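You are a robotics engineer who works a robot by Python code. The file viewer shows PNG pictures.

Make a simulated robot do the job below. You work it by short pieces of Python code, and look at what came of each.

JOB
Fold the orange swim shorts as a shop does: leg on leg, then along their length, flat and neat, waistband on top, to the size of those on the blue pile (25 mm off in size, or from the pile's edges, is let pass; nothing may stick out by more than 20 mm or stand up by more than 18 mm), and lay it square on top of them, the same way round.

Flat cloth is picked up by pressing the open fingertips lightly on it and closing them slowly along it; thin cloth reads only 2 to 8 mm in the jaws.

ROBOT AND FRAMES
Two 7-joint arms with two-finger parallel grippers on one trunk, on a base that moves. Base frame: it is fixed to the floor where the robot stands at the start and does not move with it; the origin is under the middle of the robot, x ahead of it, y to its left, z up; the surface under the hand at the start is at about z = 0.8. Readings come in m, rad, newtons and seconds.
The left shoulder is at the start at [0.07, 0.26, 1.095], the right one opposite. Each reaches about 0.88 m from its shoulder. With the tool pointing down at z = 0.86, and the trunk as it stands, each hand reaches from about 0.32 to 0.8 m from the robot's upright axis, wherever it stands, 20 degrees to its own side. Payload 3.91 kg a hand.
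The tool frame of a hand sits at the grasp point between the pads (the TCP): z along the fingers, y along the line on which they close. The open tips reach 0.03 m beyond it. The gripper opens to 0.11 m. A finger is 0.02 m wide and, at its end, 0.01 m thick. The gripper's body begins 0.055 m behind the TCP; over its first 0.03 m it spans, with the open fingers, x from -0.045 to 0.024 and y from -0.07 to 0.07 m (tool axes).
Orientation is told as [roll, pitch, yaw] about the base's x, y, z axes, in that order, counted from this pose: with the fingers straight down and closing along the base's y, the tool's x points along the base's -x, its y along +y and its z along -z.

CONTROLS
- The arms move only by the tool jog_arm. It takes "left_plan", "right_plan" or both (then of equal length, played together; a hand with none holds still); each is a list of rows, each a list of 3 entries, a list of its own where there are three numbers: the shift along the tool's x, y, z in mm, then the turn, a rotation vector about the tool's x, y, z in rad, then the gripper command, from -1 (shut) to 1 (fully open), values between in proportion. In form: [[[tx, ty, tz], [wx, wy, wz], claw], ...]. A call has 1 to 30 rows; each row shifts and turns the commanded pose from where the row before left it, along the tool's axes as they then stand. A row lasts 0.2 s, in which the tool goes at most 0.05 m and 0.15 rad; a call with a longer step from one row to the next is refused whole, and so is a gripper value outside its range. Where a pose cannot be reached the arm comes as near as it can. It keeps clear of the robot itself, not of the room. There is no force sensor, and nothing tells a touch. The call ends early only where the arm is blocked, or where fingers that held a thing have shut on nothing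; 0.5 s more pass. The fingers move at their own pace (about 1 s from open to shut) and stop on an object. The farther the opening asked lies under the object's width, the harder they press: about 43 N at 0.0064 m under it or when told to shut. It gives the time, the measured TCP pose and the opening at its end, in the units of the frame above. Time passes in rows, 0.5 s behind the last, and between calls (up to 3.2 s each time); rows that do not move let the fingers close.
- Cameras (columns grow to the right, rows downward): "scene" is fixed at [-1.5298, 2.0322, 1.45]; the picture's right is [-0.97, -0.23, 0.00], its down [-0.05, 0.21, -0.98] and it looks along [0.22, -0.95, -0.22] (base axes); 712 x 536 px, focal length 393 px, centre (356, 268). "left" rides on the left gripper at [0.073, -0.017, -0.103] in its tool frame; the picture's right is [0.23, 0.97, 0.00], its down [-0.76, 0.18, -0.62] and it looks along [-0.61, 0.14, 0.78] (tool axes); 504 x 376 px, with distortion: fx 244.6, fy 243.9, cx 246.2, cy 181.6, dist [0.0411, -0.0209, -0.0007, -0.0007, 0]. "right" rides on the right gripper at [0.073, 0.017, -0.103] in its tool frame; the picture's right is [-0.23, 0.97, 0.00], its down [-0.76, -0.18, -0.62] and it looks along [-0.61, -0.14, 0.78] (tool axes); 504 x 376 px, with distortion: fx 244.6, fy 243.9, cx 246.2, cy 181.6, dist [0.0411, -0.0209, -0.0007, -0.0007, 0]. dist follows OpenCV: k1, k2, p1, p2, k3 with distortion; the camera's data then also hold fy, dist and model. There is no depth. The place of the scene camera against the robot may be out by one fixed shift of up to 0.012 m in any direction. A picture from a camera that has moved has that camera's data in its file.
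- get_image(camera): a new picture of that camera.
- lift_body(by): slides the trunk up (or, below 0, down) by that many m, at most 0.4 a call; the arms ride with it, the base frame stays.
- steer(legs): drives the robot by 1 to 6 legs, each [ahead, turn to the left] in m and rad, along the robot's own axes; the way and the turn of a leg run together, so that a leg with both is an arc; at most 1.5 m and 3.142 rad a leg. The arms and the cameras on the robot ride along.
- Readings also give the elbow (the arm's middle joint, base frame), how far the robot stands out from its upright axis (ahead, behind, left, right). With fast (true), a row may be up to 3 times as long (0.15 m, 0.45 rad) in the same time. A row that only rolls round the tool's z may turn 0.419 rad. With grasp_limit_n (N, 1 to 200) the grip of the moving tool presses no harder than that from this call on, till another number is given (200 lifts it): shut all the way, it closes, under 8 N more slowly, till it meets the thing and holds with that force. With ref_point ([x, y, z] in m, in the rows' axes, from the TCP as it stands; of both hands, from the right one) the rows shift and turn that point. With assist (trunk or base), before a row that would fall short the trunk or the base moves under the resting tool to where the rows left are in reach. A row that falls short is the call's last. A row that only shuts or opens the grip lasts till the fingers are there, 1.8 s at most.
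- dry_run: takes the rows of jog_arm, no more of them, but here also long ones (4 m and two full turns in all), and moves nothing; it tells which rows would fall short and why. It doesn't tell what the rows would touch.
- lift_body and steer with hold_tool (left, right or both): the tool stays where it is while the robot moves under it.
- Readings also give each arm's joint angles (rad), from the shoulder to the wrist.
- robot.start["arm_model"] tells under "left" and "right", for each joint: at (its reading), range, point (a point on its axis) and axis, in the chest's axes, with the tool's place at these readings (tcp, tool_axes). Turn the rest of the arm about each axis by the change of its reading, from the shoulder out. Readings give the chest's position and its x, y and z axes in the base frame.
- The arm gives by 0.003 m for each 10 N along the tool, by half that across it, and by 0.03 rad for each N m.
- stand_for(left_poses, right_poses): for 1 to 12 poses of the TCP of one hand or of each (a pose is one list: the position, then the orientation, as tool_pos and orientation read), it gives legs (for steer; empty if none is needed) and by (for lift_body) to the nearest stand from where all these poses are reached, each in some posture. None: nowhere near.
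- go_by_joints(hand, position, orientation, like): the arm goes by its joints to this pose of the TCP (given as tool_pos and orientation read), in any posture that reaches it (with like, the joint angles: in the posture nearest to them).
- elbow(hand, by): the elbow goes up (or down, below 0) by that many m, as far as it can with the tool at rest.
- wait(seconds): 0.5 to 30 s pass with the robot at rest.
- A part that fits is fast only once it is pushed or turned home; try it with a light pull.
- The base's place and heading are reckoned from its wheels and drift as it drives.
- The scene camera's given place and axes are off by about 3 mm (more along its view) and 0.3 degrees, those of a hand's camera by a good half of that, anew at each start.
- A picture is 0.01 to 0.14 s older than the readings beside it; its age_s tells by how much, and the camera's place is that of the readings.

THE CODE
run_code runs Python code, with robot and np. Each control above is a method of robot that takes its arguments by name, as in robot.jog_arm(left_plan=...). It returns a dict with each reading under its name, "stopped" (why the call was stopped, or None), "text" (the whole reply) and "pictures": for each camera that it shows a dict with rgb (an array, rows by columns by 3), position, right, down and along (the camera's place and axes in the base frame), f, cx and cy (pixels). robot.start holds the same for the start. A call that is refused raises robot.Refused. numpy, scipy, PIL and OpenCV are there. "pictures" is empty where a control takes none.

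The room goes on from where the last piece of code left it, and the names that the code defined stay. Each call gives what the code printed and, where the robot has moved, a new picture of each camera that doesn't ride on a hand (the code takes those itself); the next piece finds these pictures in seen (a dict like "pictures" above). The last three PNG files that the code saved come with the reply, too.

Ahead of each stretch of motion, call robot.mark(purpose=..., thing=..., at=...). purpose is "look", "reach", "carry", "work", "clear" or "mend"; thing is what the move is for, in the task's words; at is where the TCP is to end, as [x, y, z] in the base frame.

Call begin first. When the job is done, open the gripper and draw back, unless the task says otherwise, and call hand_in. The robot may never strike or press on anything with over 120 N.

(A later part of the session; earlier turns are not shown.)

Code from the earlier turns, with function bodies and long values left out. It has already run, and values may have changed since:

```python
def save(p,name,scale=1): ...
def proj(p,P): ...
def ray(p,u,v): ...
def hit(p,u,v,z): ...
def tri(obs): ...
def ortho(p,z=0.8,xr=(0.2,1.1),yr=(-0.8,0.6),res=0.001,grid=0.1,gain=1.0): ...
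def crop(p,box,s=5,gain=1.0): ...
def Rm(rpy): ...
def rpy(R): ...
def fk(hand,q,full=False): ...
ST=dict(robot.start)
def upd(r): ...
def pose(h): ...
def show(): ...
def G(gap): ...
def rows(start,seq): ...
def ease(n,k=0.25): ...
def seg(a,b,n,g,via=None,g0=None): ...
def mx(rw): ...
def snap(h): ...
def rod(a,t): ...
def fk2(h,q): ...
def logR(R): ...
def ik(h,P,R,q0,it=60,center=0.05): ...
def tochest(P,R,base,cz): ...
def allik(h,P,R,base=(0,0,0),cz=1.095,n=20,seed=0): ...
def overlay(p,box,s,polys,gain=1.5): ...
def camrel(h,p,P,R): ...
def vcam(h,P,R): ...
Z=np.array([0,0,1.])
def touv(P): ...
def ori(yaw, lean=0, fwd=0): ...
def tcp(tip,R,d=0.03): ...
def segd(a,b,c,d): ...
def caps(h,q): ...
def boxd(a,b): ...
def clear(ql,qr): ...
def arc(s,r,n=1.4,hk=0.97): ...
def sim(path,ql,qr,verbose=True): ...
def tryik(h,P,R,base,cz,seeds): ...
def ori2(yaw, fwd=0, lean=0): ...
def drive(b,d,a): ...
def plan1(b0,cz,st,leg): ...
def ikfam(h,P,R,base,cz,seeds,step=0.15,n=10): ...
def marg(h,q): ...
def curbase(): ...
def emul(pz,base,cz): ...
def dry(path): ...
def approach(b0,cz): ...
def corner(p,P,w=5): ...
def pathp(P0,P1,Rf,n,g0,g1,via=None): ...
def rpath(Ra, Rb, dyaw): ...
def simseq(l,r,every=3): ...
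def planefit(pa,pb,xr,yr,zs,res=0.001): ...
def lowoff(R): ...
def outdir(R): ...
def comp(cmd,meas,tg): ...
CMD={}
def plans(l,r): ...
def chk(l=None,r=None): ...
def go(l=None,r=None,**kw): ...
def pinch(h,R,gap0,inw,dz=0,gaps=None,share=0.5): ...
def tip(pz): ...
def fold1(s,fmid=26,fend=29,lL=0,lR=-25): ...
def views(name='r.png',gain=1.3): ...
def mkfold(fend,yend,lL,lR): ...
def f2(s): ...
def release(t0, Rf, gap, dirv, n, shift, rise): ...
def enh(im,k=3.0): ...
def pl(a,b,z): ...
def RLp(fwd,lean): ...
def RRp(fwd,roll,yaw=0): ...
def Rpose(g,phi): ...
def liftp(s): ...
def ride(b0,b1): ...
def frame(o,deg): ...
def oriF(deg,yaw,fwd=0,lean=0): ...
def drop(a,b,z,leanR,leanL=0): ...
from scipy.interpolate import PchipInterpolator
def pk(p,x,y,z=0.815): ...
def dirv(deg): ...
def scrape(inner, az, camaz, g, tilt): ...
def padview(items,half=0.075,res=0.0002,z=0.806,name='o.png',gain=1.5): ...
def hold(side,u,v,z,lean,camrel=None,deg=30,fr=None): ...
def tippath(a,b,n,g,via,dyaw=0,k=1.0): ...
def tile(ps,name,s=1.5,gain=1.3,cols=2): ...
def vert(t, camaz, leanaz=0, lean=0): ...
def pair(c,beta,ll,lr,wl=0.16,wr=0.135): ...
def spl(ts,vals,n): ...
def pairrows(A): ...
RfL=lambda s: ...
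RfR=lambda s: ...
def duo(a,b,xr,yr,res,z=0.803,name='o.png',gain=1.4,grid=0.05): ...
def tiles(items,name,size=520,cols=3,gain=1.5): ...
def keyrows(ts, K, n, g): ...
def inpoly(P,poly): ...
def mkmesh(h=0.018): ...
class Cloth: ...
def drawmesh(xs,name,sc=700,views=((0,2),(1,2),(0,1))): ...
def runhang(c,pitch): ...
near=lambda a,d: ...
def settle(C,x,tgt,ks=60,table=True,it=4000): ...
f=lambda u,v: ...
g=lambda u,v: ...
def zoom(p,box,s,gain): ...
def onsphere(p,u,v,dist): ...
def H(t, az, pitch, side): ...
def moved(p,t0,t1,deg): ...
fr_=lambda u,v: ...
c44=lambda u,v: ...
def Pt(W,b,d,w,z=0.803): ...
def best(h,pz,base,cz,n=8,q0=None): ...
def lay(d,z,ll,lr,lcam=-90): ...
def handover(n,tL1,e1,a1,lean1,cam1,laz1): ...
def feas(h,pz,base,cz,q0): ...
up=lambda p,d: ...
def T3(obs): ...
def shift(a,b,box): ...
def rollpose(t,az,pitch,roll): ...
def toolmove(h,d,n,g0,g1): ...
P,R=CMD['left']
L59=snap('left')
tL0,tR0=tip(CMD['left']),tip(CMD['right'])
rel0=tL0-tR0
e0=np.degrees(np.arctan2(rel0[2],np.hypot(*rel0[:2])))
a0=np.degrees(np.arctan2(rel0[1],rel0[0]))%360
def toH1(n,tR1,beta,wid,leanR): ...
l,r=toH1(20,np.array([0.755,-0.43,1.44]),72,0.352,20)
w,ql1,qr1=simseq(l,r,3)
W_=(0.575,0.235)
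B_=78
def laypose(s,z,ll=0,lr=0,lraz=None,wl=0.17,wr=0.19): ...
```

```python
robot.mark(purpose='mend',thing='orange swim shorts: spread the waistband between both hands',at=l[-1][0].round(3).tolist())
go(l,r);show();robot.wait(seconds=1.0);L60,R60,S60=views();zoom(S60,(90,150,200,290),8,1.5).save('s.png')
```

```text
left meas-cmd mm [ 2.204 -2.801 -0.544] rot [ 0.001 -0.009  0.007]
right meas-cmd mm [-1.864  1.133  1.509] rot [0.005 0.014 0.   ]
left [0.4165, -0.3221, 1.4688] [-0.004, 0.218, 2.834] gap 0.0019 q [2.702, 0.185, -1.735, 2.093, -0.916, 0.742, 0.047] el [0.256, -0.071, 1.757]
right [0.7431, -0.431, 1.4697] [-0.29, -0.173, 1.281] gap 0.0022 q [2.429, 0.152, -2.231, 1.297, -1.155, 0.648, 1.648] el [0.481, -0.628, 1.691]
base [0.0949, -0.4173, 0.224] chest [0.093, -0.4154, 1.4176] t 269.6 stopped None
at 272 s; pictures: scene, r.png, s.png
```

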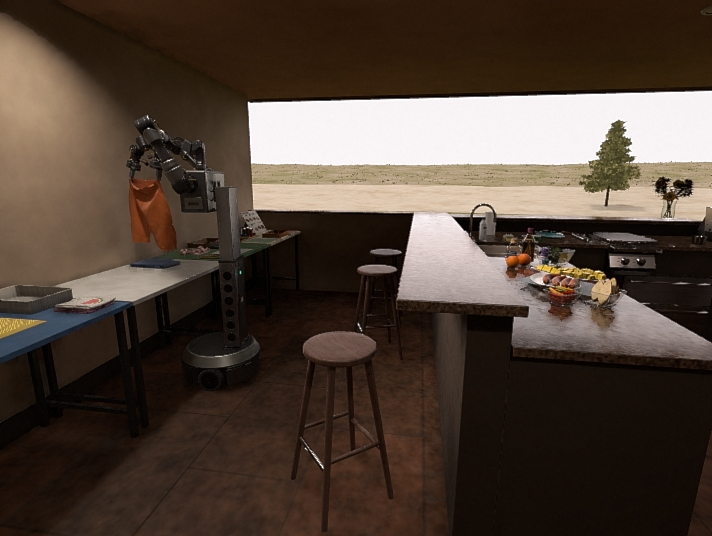

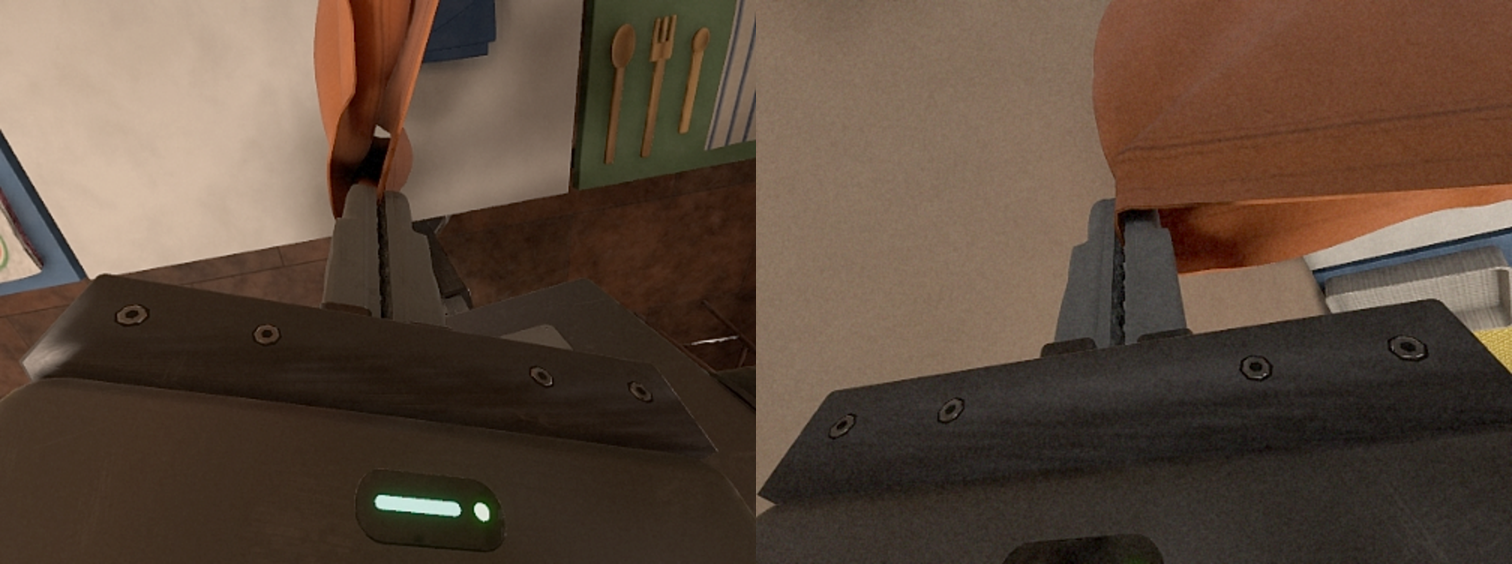

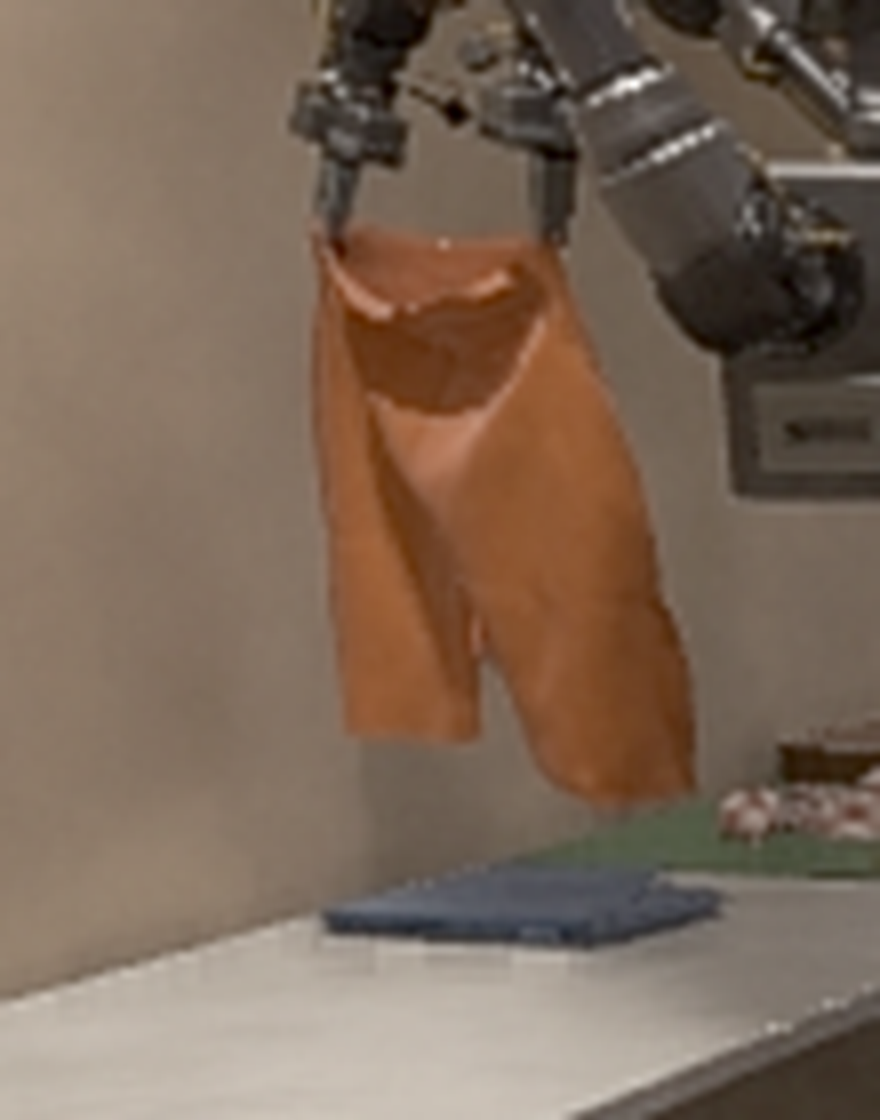

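```python
b=curbase();tgt=np.array([0.025,-0.19]);d=tgt-np.array(b[:2]);h=np.arctan2(-d[1],-d[0])
legs=[[0,float(h-b[2])],[-float(np.linalg.norm(d)),0],[0,float(np.radians(4)-h)]];print(legs)
robot.mark(purpose='mend',thing='orange swim shorts: carry them to the free part of the table to spread them',at=[0.36,-0.14,1.47])
res=upd(robot.steer(legs=legs));print(res['stopped'],res['text'][:300])
for h in CMD:CMD[h]=pose(h)
show();robot.wait(seconds=1.5);L61,R61,S61=views();zoom(S61,(70,150,200,290),8,1.5).save('s.png')
duo(L60,L61,(0.05,0.95),(-0.9,0.5),0.0018,0.80,grid=0.1)
```

```text
[[0, -1.496451978605229], [-0.23780517235754145, 0], [0, 1.3422651486850024]]
stopped in leg 1: the robot was blocked (the scanner: something stands in the base's way); the commanded pose is now the measured one time_s: 280.7
left_tool_pos: [0.2064, -0.7338, 1.4689]
left_orientation: [-0.003, 0.22, 1.34]
left_finger_gap: 0.0019
left_joint angles: [2.702, 0.183, -1.733, 2.091, -0.922, 0.74, 0.059]
left_elbow: [0.446, -0.557, 1.757]
right_tool_pos: [0.1179, -1.0632, 1.4708]
right_orientation: [-0.278, -0.168,
left [0.2064, -0.7338, 1.4689] [-0.003, 0.22, 1.34] gap 0.0019 q [2.702, 0.183, -1.733, 2.091, -0.922, 0.74, 0.059] el [0.446, -0.557, 1.757]
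right [0.1179, -1.0632, 1.4708] [-0.278, -0.168, -0.218] gap 0.0019 q [2.431, 0.154, -2.229, 1.295, -1.162, 0.663, 1.634] el [-0.095, -0.816, 1.692]
base [0.0913, -0.4153, -1.281] chest [0.0929, -0.4162, 1.4176] t 280.7 stopped stopped in leg 1: the robot was blocked (the scanner: something stands in the base's way); the commanded pose is now the measured one
at 283 s; pictures: scene, r.png, s.png, o.png
```

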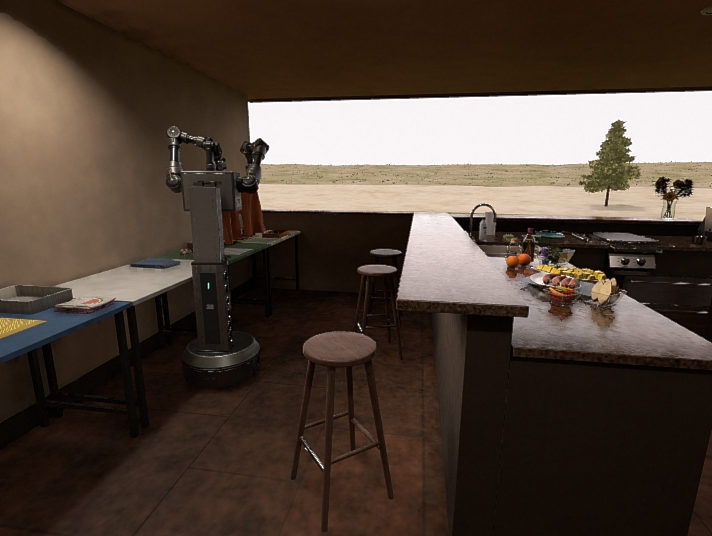

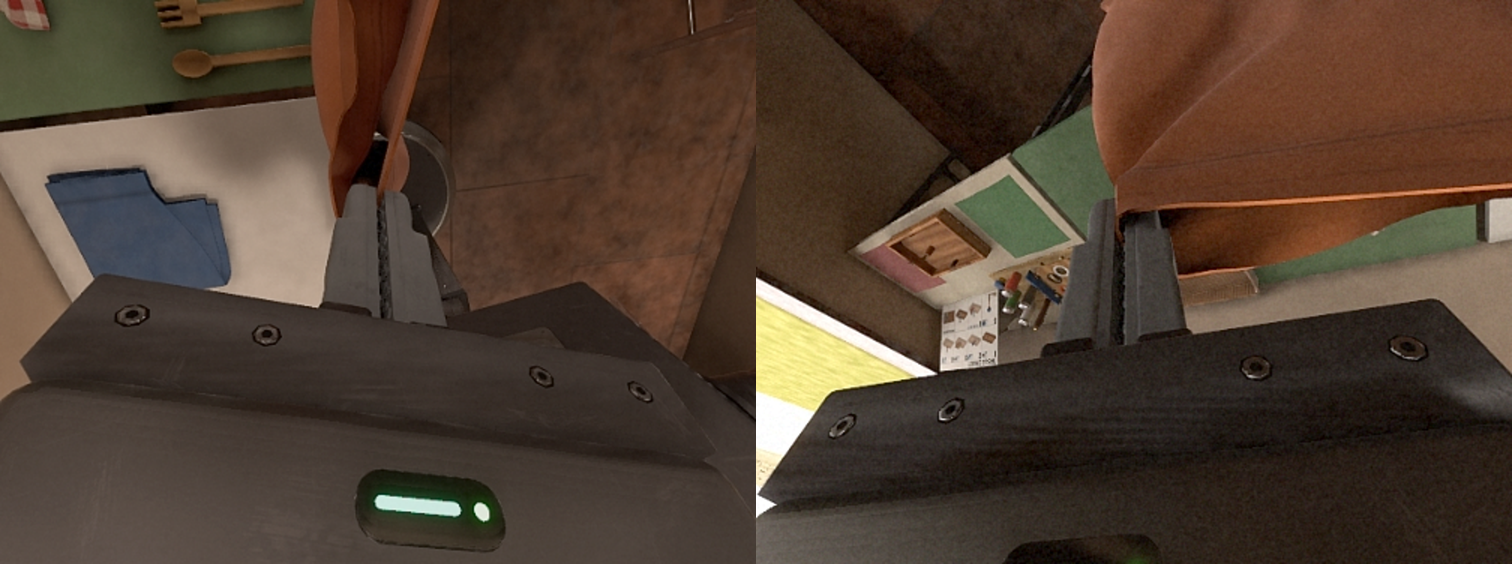

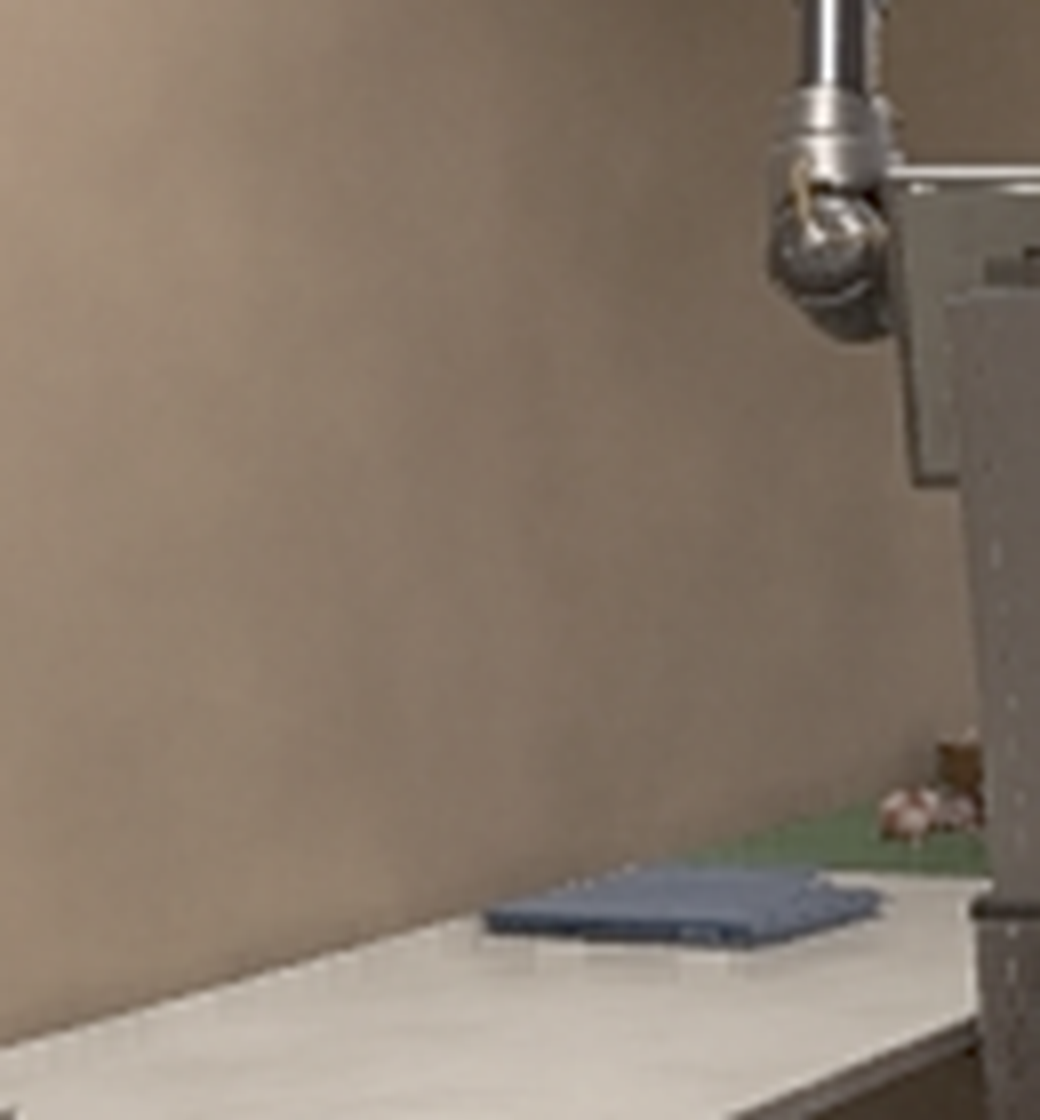

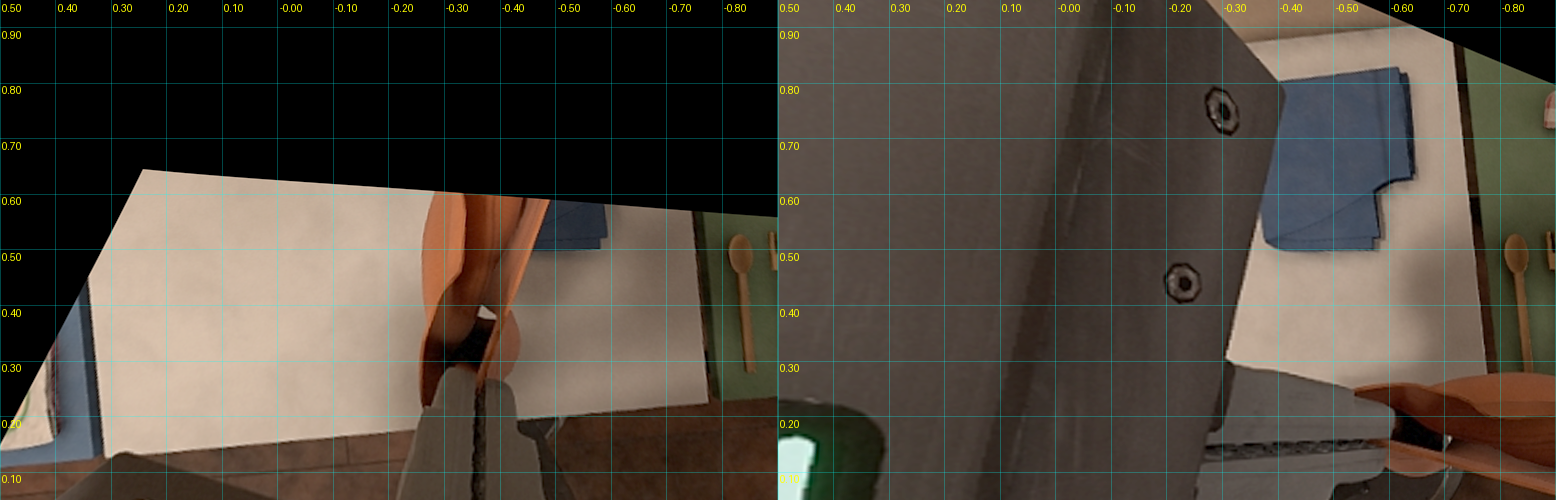

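```python
res=upd(robot.steer(legs=[[-0.26,0.25],[0.045,1.10]]));print(res['stopped'])
for h in CMD:CMD[h]=pose(h)
show();robot.wait(seconds=1.5);L62,R62,S62=views();zoom(S62,(70,150,200,290),8,1.5).save('s.png')
duo(L60,L62,(0.05,0.95),(-0.9,0.5),0.0018,0.80,grid=0.1)
```

```text
None
left [0.3646, -0.164, 1.469] [-0.004, 0.22, 2.677] gap 0.0019 q [2.702, 0.183, -1.731, 2.091, -0.922, 0.74, 0.058] el [0.247, 0.11, 1.757]
right [0.6661, -0.3249, 1.4706] [-0.278, -0.169, 1.119] gap 0.0019 q [2.429, 0.154, -2.227, 1.292, -1.166, 0.661, 1.635] el [0.377, -0.477, 1.691]
base [0.033, -0.2031, 0.056] chest [0.03, -0.202, 1.4176] t 288.5 stopped None
at 292 s; pictures: scene, r.png, s.png, o.png
```

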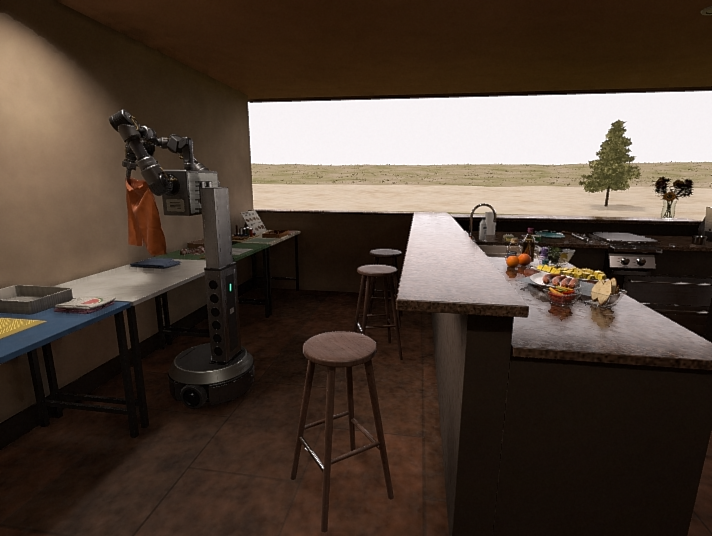

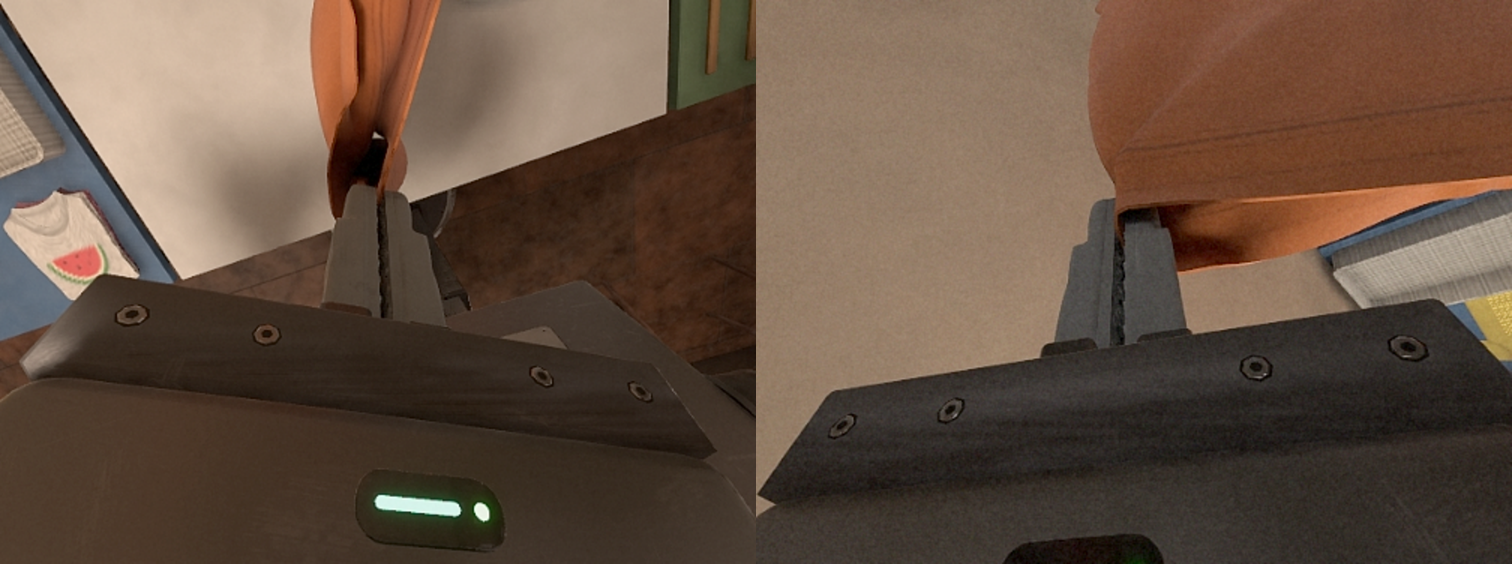

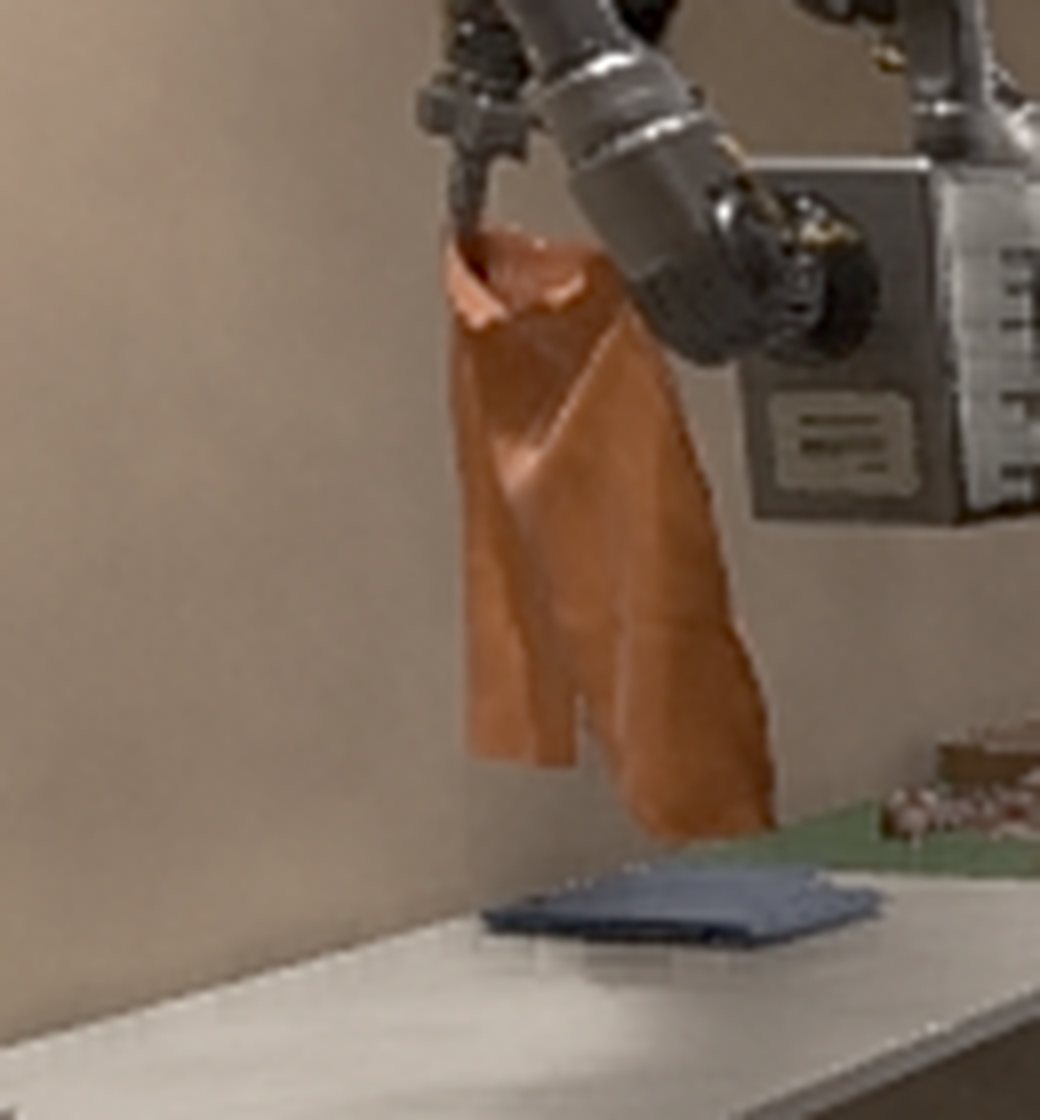

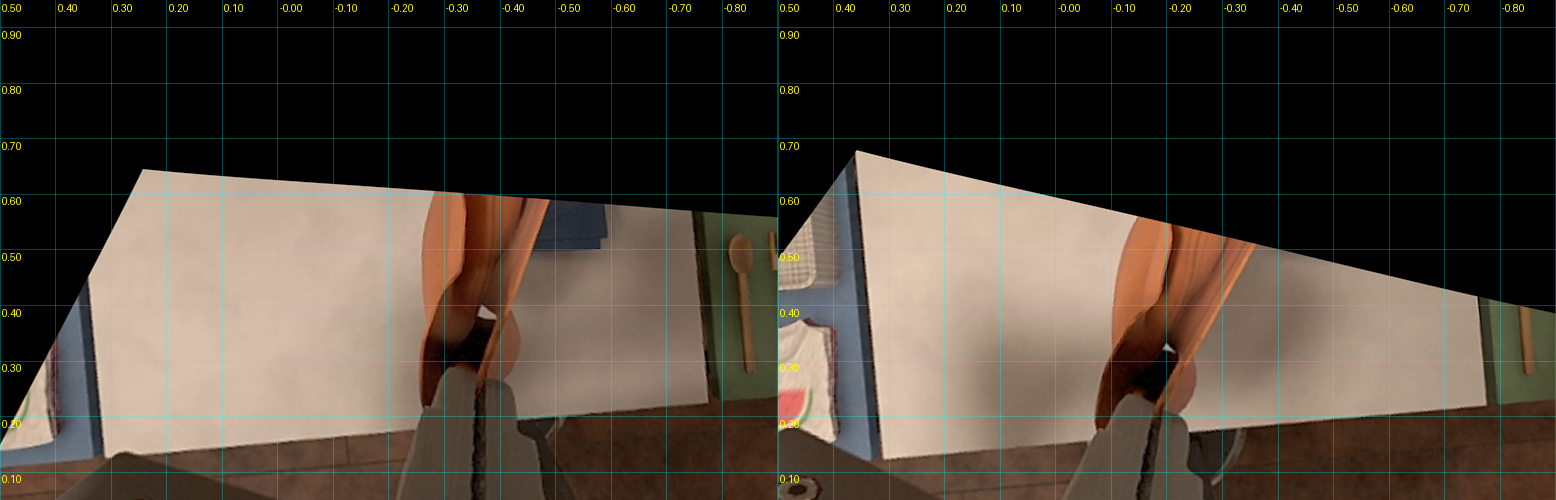

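```python
W_=(0.555,0.225);B_=79
def laypose(s,z,ll=0,lr=0,lraz=None,wl=0.171,wr=0.177,llaz=None):
    return vert(Pt(W_,B_,s,-wl,z),B_-90,B_ if llaz is None else llaz,ll),vert(Pt(W_,B_,s,wr,z),B_+180,B_-50 if lraz is None else lraz,lr)
print(np.linalg.norm(tip(pose('left'))-tip(pose('right'))))
b1=curbase();ql,qr=ST['left_joint angles'],ST['right_joint angles']
for cz1,h2 in((1.21,44),(1.25,46)):
    b2=(b1[0],b1[1],np.radians(h2));print(cz1,h2)
    path=[('td',b1,cz1,*laypose(0.53,1.285,0,15)),('a',b1,cz1,*laypose(0.42,1.215,0,15)),('m',b1,cz1,*laypose(0.24,1.09,0,18)),('m2',b2,cz1,*laypose(0.24,1.09,0,18)),('b',b2,cz1,*laypose(0.12,0.985,0,18)),('e',b2,cz1,*laypose(0.02,0.812,0,20)),('e2',b2,cz1,*laypose(-0.02,0.81,0,22,wl=0.19,wr=0.205))]
    sim(path,ql,qr);print(dry(path))
```

```text
0.3432893162416591
1.21 44
td L 0.000 0.00 [ 2.75 -0.09 -1.52  1.72 -1.09  1.12  0.33] R 0.000 0.00 [ 2.52  0.21 -2.16  1.3  -1.26  0.84  1.3 ] arm 0.089 chest 0.074
a L 0.000 0.00 [ 2.54  0.18 -1.47  2.15 -1.1   0.91  0.44] R 0.000 0.00 [ 2.34  0.03 -2.06  1.21 -1.2   0.7   1.47] arm 0.146 chest 0.081
m L 0.009 0.02 [ 2.82  0.29 -2.55  2.49 -0.47  0.5   0.05] R 0.012 0.01 [ 2.06 -0.38 -2.17  0.79 -1.03  0.65  1.6 ] arm 0.138 chest 0.124
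m2 L 0.000 0.00 [ 2.32 -0.12 -1.82  1.87 -1.    0.61 -0.46] R 0.000 0.00 [ 2.24  0.69 -2.08  1.81 -1.31  0.17  2.02] arm 0.154 chest 0.153
b L 0.000 0.00 [ 2.01  0.02 -1.96  1.75 -1.12  0.37 -0.8 ] R 0.000 0.00 [ 1.87  0.44 -1.98  1.38 -1.24  0.03  1.9 ] arm 0.154 chest 0.230
e L 0.000 0.00 [ 1.57  0.08 -2.    1.33 -1.16  0.1  -1.26] R 0.000 0.00 [ 1.42  0.07 -1.8   0.49 -1.06 -0.09  1.42] arm 0.153 chest 0.258
e2 L 0.000 0.00 [ 1.56  0.15 -1.97  1.27 -1.18  0.1  -1.39] R 0.017 0.03 [ 1.46 -0.07 -2.55  0.38 -0.7   0.46  1.9 ] arm 0.188 chest 0.246
left hand would fall short: row 3 (row 3: joint 3, 4 at its end (1 is at the shoulder); short by 0.011 m and 0.0 rad; another posture of the arm reaches the last pose; with assist the robot looks for a place from which the rows are in reach)
right hand would fall short: row 3, 7 (row 3: the arm would meet the robot's body; short by 0.027 m and 0.0 rad; another posture of the arm reaches the last pose; with assist the robot looks for a place from which the rows are in reach)
1.25 46
td L 0.000 0.00 [ 2.65 -0.09 -1.48  1.83 -1.06  1.    0.44] R 0.000 0.00 [ 2.45  0.28 -2.08  1.43 -1.24  0.7   1.39] arm 0.098 chest 0.064
a L 0.000 0.00 [ 2.46  0.15 -1.48  2.24 -1.07  0.79  0.52] R 0.000 0.00 [ 2.27  0.08 -2.01  1.31 -1.18  0.58  1.53] arm 0.157 chest 0.080
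m L 0.017 0.04 [ 2.68  0.27 -2.55  2.49 -0.49  0.37  0.05] R 0.005 0.01 [ 1.99 -0.38 -2.15  0.8  -1.01  0.55  1.61] arm 0.133 chest 0.131
m2 L 0.000 0.00 [ 2.24 -0.17 -1.83  1.87 -1.    0.52 -0.47] R 0.000 0.00 [ 2.16  0.76 -2.07  1.88 -1.31  0.07  2.06] arm 0.154 chest 0.148
b L 0.000 0.00 [ 1.92 -0.03 -1.97  1.7  -1.12  0.29 -0.84] R 0.000 0.00 [ 1.79  0.51 -1.94  1.42 -1.22 -0.06  1.91] arm 0.154 chest 0.235
e L 0.000 0.00 [ 1.47  0.02 -1.98  1.18 -1.16  0.06 -1.37] R 0.000 0.00 [ 1.34  0.11 -1.76  0.47 -1.   -0.14  1.39] arm 0.153 chest 0.255
e2 L 0.000 0.00 [ 1.45  0.08 -1.94  1.11 -1.18  0.06 -1.5 ] R 0.019 0.04 [ 1.41 -0.02 -2.55  0.42 -0.64  0.4   1.94] arm 0.187 chest 0.248
left hand would fall short: row 3 (row 3: joint 3, 4 at its end (1 is at the shoulder); short by 0.06 m and 0.017 rad; another posture of the arm reaches the last pose; with assist the robot looks for a place from which the rows are in reach)
right hand would fall short: row 3, 7 (row 3: joint 2 at its end (1 is at the shoulder); short by 0.011 m and 0.0 rad; the last pose is in reach with the trunk moved by -0.05 m; with assist the robot looks for a place from which the rows are in reach)
at 294 s; pictures: scene
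```

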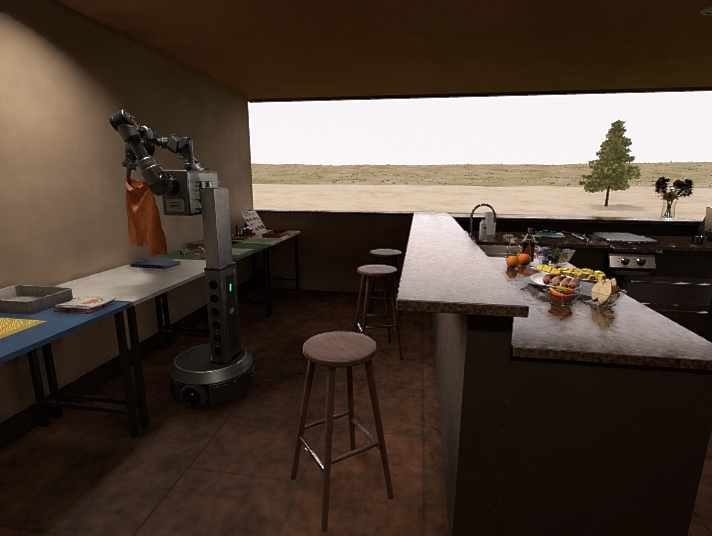

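```python
for cz1,h2,fw in((1.21,50,0.02),(1.19,52,0.0)):
    hm=(b1[2]+np.radians(h2))/2;b2=(b1[0]+fw*np.cos(hm),b1[1]+fw*np.sin(hm),np.radians(h2));print(cz1,h2)
    path=[('td',b1,cz1,*laypose(0.53,1.285,0,15)),('a',b1,cz1,*laypose(0.42,1.22,0,15)),('m',b1,cz1,*laypose(0.29,1.13,0,18)),('m2',b2,cz1,*laypose(0.29,1.13,0,18)),('b',b2,cz1,*laypose(0.12,0.985,0,18)),('e',b2,cz1,*laypose(0.02,0.812,0,20)),('e2',b2,cz1,*laypose(-0.02,0.81,0,22,wl=0.19,wr=0.205))]
    sim(path,ql,qr);print(dry(path))
```

```text
1.21 50
td L 0.000 0.00 [ 2.75 -0.09 -1.52  1.72 -1.09  1.12  0.33] R 0.000 0.00 [ 2.52  0.21 -2.16  1.3  -1.26  0.84  1.3 ] arm 0.089 chest 0.074
a L 0.000 0.00 [ 2.55  0.18 -1.48  2.14 -1.11  0.92  0.43] R 0.000 0.00 [ 2.35  0.03 -2.07  1.2  -1.2   0.72  1.47] arm 0.144 chest 0.082
m L 0.000 0.00 [ 2.4   0.49 -1.63  2.49 -1.12  0.7   0.33] R 0.000 0.00 [ 2.12 -0.26 -2.04  0.9  -1.16  0.58  1.52] arm 0.148 chest 0.109
m2 L 0.000 0.00 [ 2.42 -0.23 -1.63  1.82 -1.03  0.71 -0.41] R 0.000 0.00 [ 2.53  0.93 -2.17  2.1  -1.45  0.25  2.11] arm 0.112 chest 0.084
b L 0.000 0.00 [ 2.02 -0.09 -1.94  1.72 -1.11  0.38 -0.83] R 0.000 0.00 [ 1.93  0.62 -2.01  1.62 -1.26 -0.03  2.04] arm 0.154 chest 0.221
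e L 0.000 0.00 [ 1.57 -0.03 -2.    1.28 -1.16  0.12 -1.29] R 0.000 0.00 [ 1.44  0.37 -1.77  0.98 -1.11 -0.26  1.67] arm 0.153 chest 0.253
e2 L 0.000 0.00 [ 1.55  0.03 -1.98  1.22 -1.18  0.12 -1.42] R 0.000 0.00 [ 1.38  0.21 -1.63  0.54 -1.06 -0.25  1.35] arm 0.197 chest 0.259
every row is in reach
1.19 52
td L 0.000 0.00 [ 2.81 -0.09 -1.56  1.66 -1.09  1.19  0.27] R 0.000 0.00 [ 2.55  0.17 -2.22  1.23 -1.26  0.91  1.25] arm 0.081 chest 0.075
a L 0.000 0.00 [ 2.59  0.18 -1.49  2.09 -1.12  0.98  0.37] R 0.000 0.00 [ 2.39 -0.   -2.11  1.14 -1.2   0.79  1.43] arm 0.136 chest 0.087
m L 0.000 0.00 [ 2.44  0.5  -1.61  2.45 -1.14  0.76  0.29] R 0.000 0.00 [ 2.16 -0.28 -2.08  0.86 -1.15  0.66  1.51] arm 0.142 chest 0.112
m2 L 0.000 0.00 [ 2.46 -0.27 -1.67  1.69 -1.04  0.79 -0.53] R 0.000 0.00 [ 2.62  0.93 -2.26  2.02 -1.45  0.29  2.02] arm 0.124 chest 0.098
b L 0.000 0.00 [ 2.05 -0.15 -1.95  1.58 -1.11  0.47 -0.92] R 0.000 0.00 [ 1.98  0.66 -2.03  1.57 -1.28  0.02  1.99] arm 0.154 chest 0.213
e L 0.000 0.00 [ 1.6  -0.13 -2.01  1.13 -1.17  0.22 -1.37] R 0.000 0.00 [ 1.48  0.4  -1.78  0.95 -1.12 -0.22  1.65] arm 0.153 chest 0.244
e2 L 0.000 0.00 [ 1.58 -0.08 -2.    1.05 -1.2   0.22 -1.5 ] R 0.000 0.00 [ 1.42  0.22 -1.67  0.46 -1.07 -0.18  1.33] arm 0.197 chest 0.249
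every row is in reach
at 294 s; pictures: scene
```

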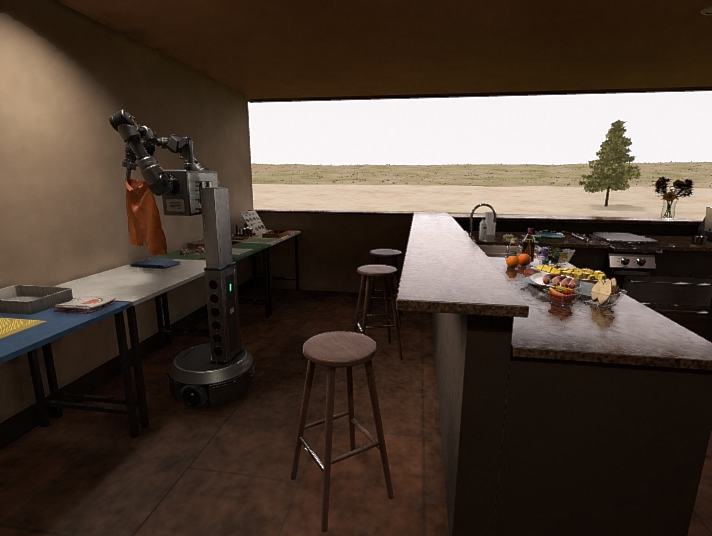

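```python
def laypose(s,z,ll=0,lr=0,lraz=None,wl=0.169,wr=0.175,llaz=None):
    return vert(Pt(W_,B_,s,-wl,z),B_-90,B_ if llaz is None else llaz,ll),vert(Pt(W_,B_,s,wr,z),B_+180,B_-50 if lraz is None else lraz,lr)
dz=-0.195
a,b_=laypose(0.53,1.29-dz,0,15)
l=tippath(CMD['left'],a,11,-1,None);r=tippath(CMD['right'],b_,11,-1,None)
print([round(float(np.linalg.norm(tip(x[:2])-tip(y[:2]))),3) for x,y in zip(l,r)],mx(rows(CMD['left'],l)))
if chk(l,r):
    robot.mark(purpose='mend',thing='orange swim shorts: lay them out flat on the table',at=(a[0]+dz*Z).round(3).tolist())
    go(l,r);res=upd(robot.lift_body(by=dz));print(res['stopped'])
    for h in CMD:CMD[h]=up(CMD[h],dz)
    show();robot.wait(seconds=1.0);L63,R63,S63=views();zoom(S63,(70,170,200,310),8,1.5).save('s.png')
```

```text
[0.343, 0.342, 0.341, 0.34, 0.34, 0.34, 0.341, 0.341, 0.342, 0.343, 0.344] (np.float64(14.235960171340745), np.float64(0.037113325100292485))
every row is in reach
left meas-cmd mm [ 0.724 -1.084  0.2  ] rot [-0.002 -0.002  0.001]
right meas-cmd mm [-1.365 -0.582  0.522] rot [ 0.004  0.003 -0.   ]
None
left [0.2881, -0.2645, 1.3203] [0.002, 0.003, 2.951] gap 0.0019 q [2.777, -0.086, -1.587, 1.742, -0.974, 1.122, 0.38] el [0.222, 0.006, 1.572]
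right [0.6171, -0.3333, 1.3206] [-0.199, -0.171, 1.395] gap 0.0019 q [2.548, 0.22, -2.229, 1.353, -1.155, 0.859, 1.372] el [0.342, -0.504, 1.523]
base [0.033, -0.2031, 0.056] chest [0.0295, -0.2027, 1.2225] t 299.7 stopped None
at 301 s; pictures: scene, r.png, s.png
```

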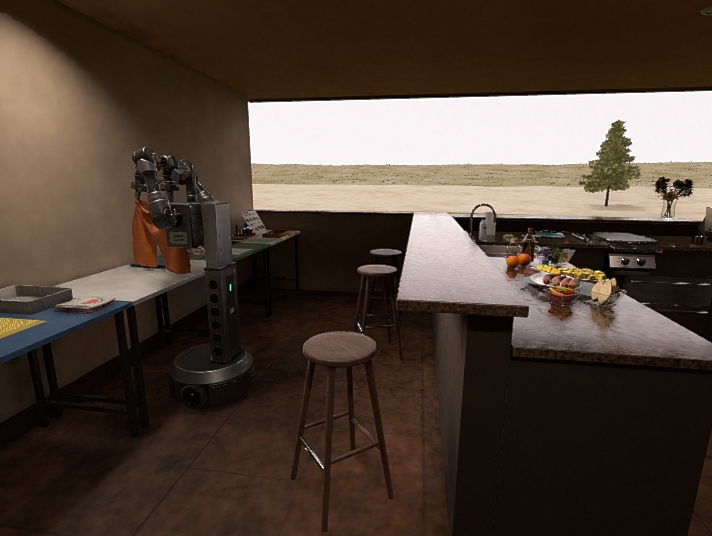

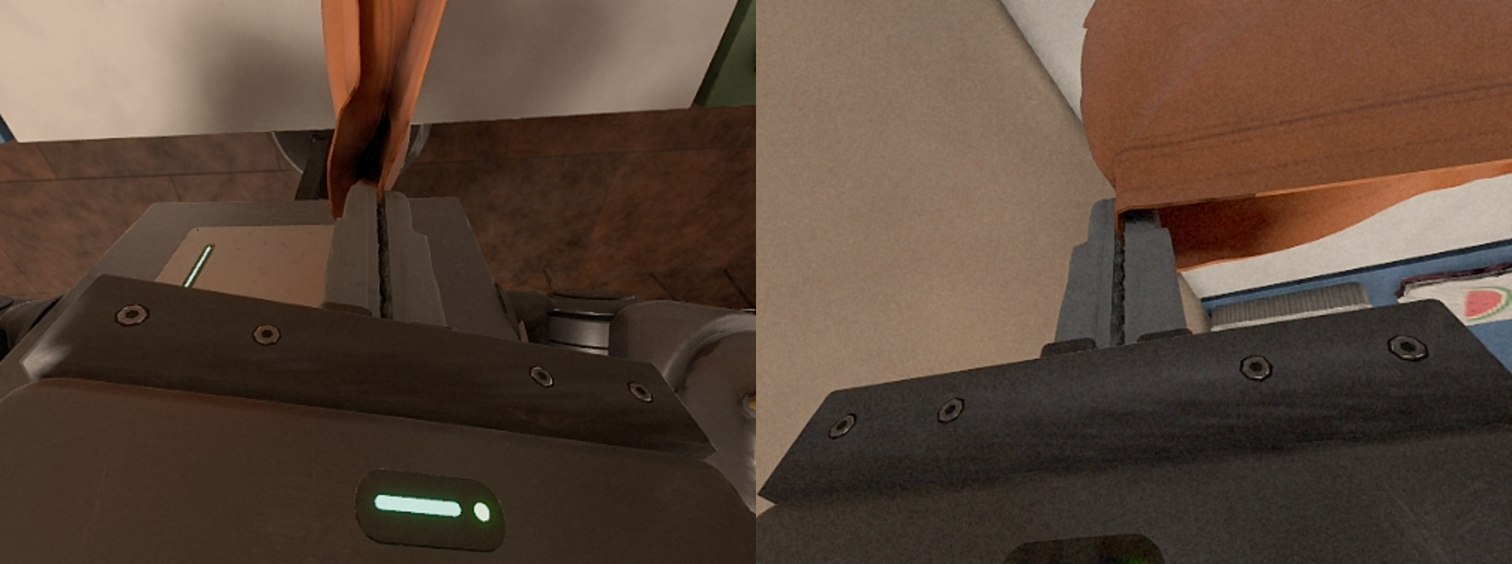

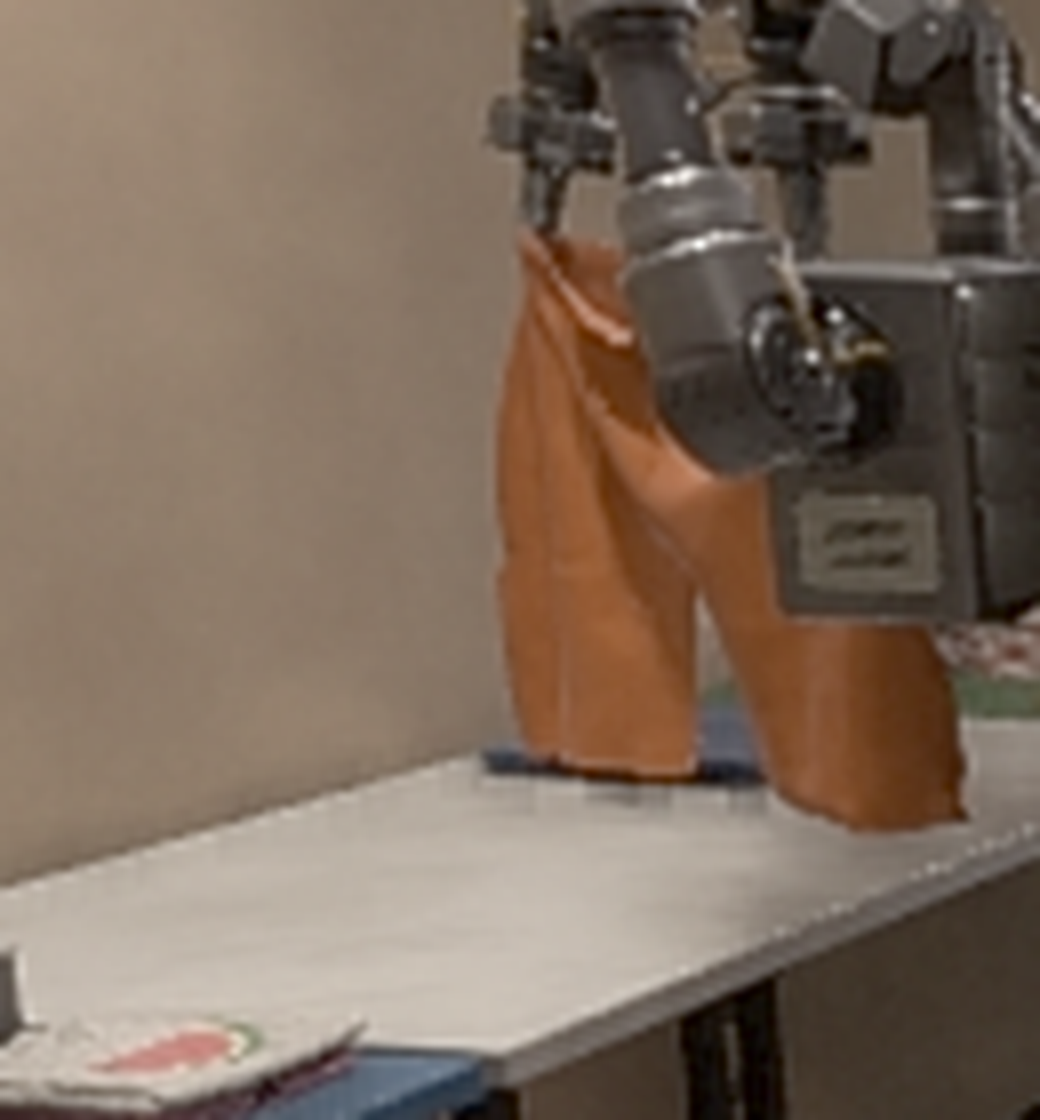

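```python
def onplane(p,u,v,P0,n):
    d=ray(p,u,v);return p['position']+d*((P0-p['position'])@n)/(d@n)
c=Pt(W_,B_,0.53,0,1.0)
for u,v in((690,772),(560,762),(525,750),(780,795),(870,828),(965,820)):
    X=onplane(S63,70+u/8,170+v/8,c,dirv(B_));print((u,v),X,'w',((X-c)@dirv(B_-90)).round(3))
K=np.array([[0.53,1.29,15],[0.50,1.268,15],[0.42,1.215,16],[0.345,1.165,17],[0.29,1.125,18]])
f=PchipInterpolator([0,0.04,0.135,0.225,0.293],K);l=[];r=[]
for s in ease(13,0.2):
    d,z,lr=f(0.293*s);a,b_=laypose(d,z,0,lr);l.append((*a,-1));r.append((*b_,-1))
print(mx(rows(CMD['left'],l)));ok=chk(l,r)
```

```text
(690, 772) [ 0.478 -0.3    0.851] w 0.025
(560, 762) [ 0.643 -0.332  0.846] w 0.193
(525, 750) [ 0.687 -0.341  0.853] w 0.238
(780, 795) [ 0.371 -0.279  0.841] w -0.085
(870, 828) [ 0.267 -0.259  0.821] w -0.19
(965, 820) [ 0.157 -0.238  0.839] w -0.303
(np.float64(26.951033301155633), np.float64(0.0))
every row is in reach
at 301 s; pictures: scene
```

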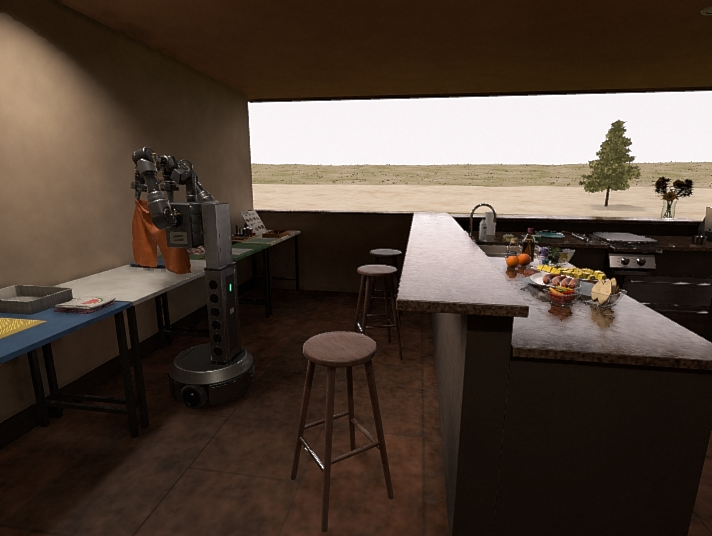

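```python
K=np.array([[0.53,1.29,15],[0.50,1.262,15],[0.43,1.203,16],[0.35,1.15,17],[0.29,1.112,18]])
f=PchipInterpolator([0,0.041,0.133,0.229,0.30],K);l=[];r=[]
for s in ease(13,0.2):
    d,z,lr=f(0.30*s);a,b_=laypose(d,z,0,lr);l.append((*a,-1));r.append((*b_,-1))
if chk(l,r):
    robot.mark(purpose='mend',thing='orange swim shorts: lay them out flat on the table',at=l[-1][0].round(3).tolist())
    go(l,r);show();L64,R64,S64=views();zoom(S64,(70,200,200,310),9,1.5).save('s.png')
```

```text
every row is in reach
left meas-cmd mm [ 0.13  -1.375  0.6  ] rot [-0.001 -0.003  0.   ]
right meas-cmd mm [-1.842 -0.942  1.968] rot [-0.005  0.006 -0.002]
left [0.3339, -0.0288, 1.1426] [0.0, 0.003, 2.95] gap 0.0019 q [2.489, 0.421, -1.887, 2.508, -0.923, 0.552, 0.318] el [0.301, 0.202, 1.501]
right [0.6615, -0.0985, 1.1425] [-0.239, -0.194, 1.4] gap 0.0019 q [2.136, -0.251, -2.159, 1.021, -0.976, 0.6, 1.674] el [0.42, -0.321, 1.402]
base [0.033, -0.2031, 0.056] chest [0.029, -0.2027, 1.2231] t 304.5 stopped None
at 306 s; pictures: scene, r.png, s.png
```

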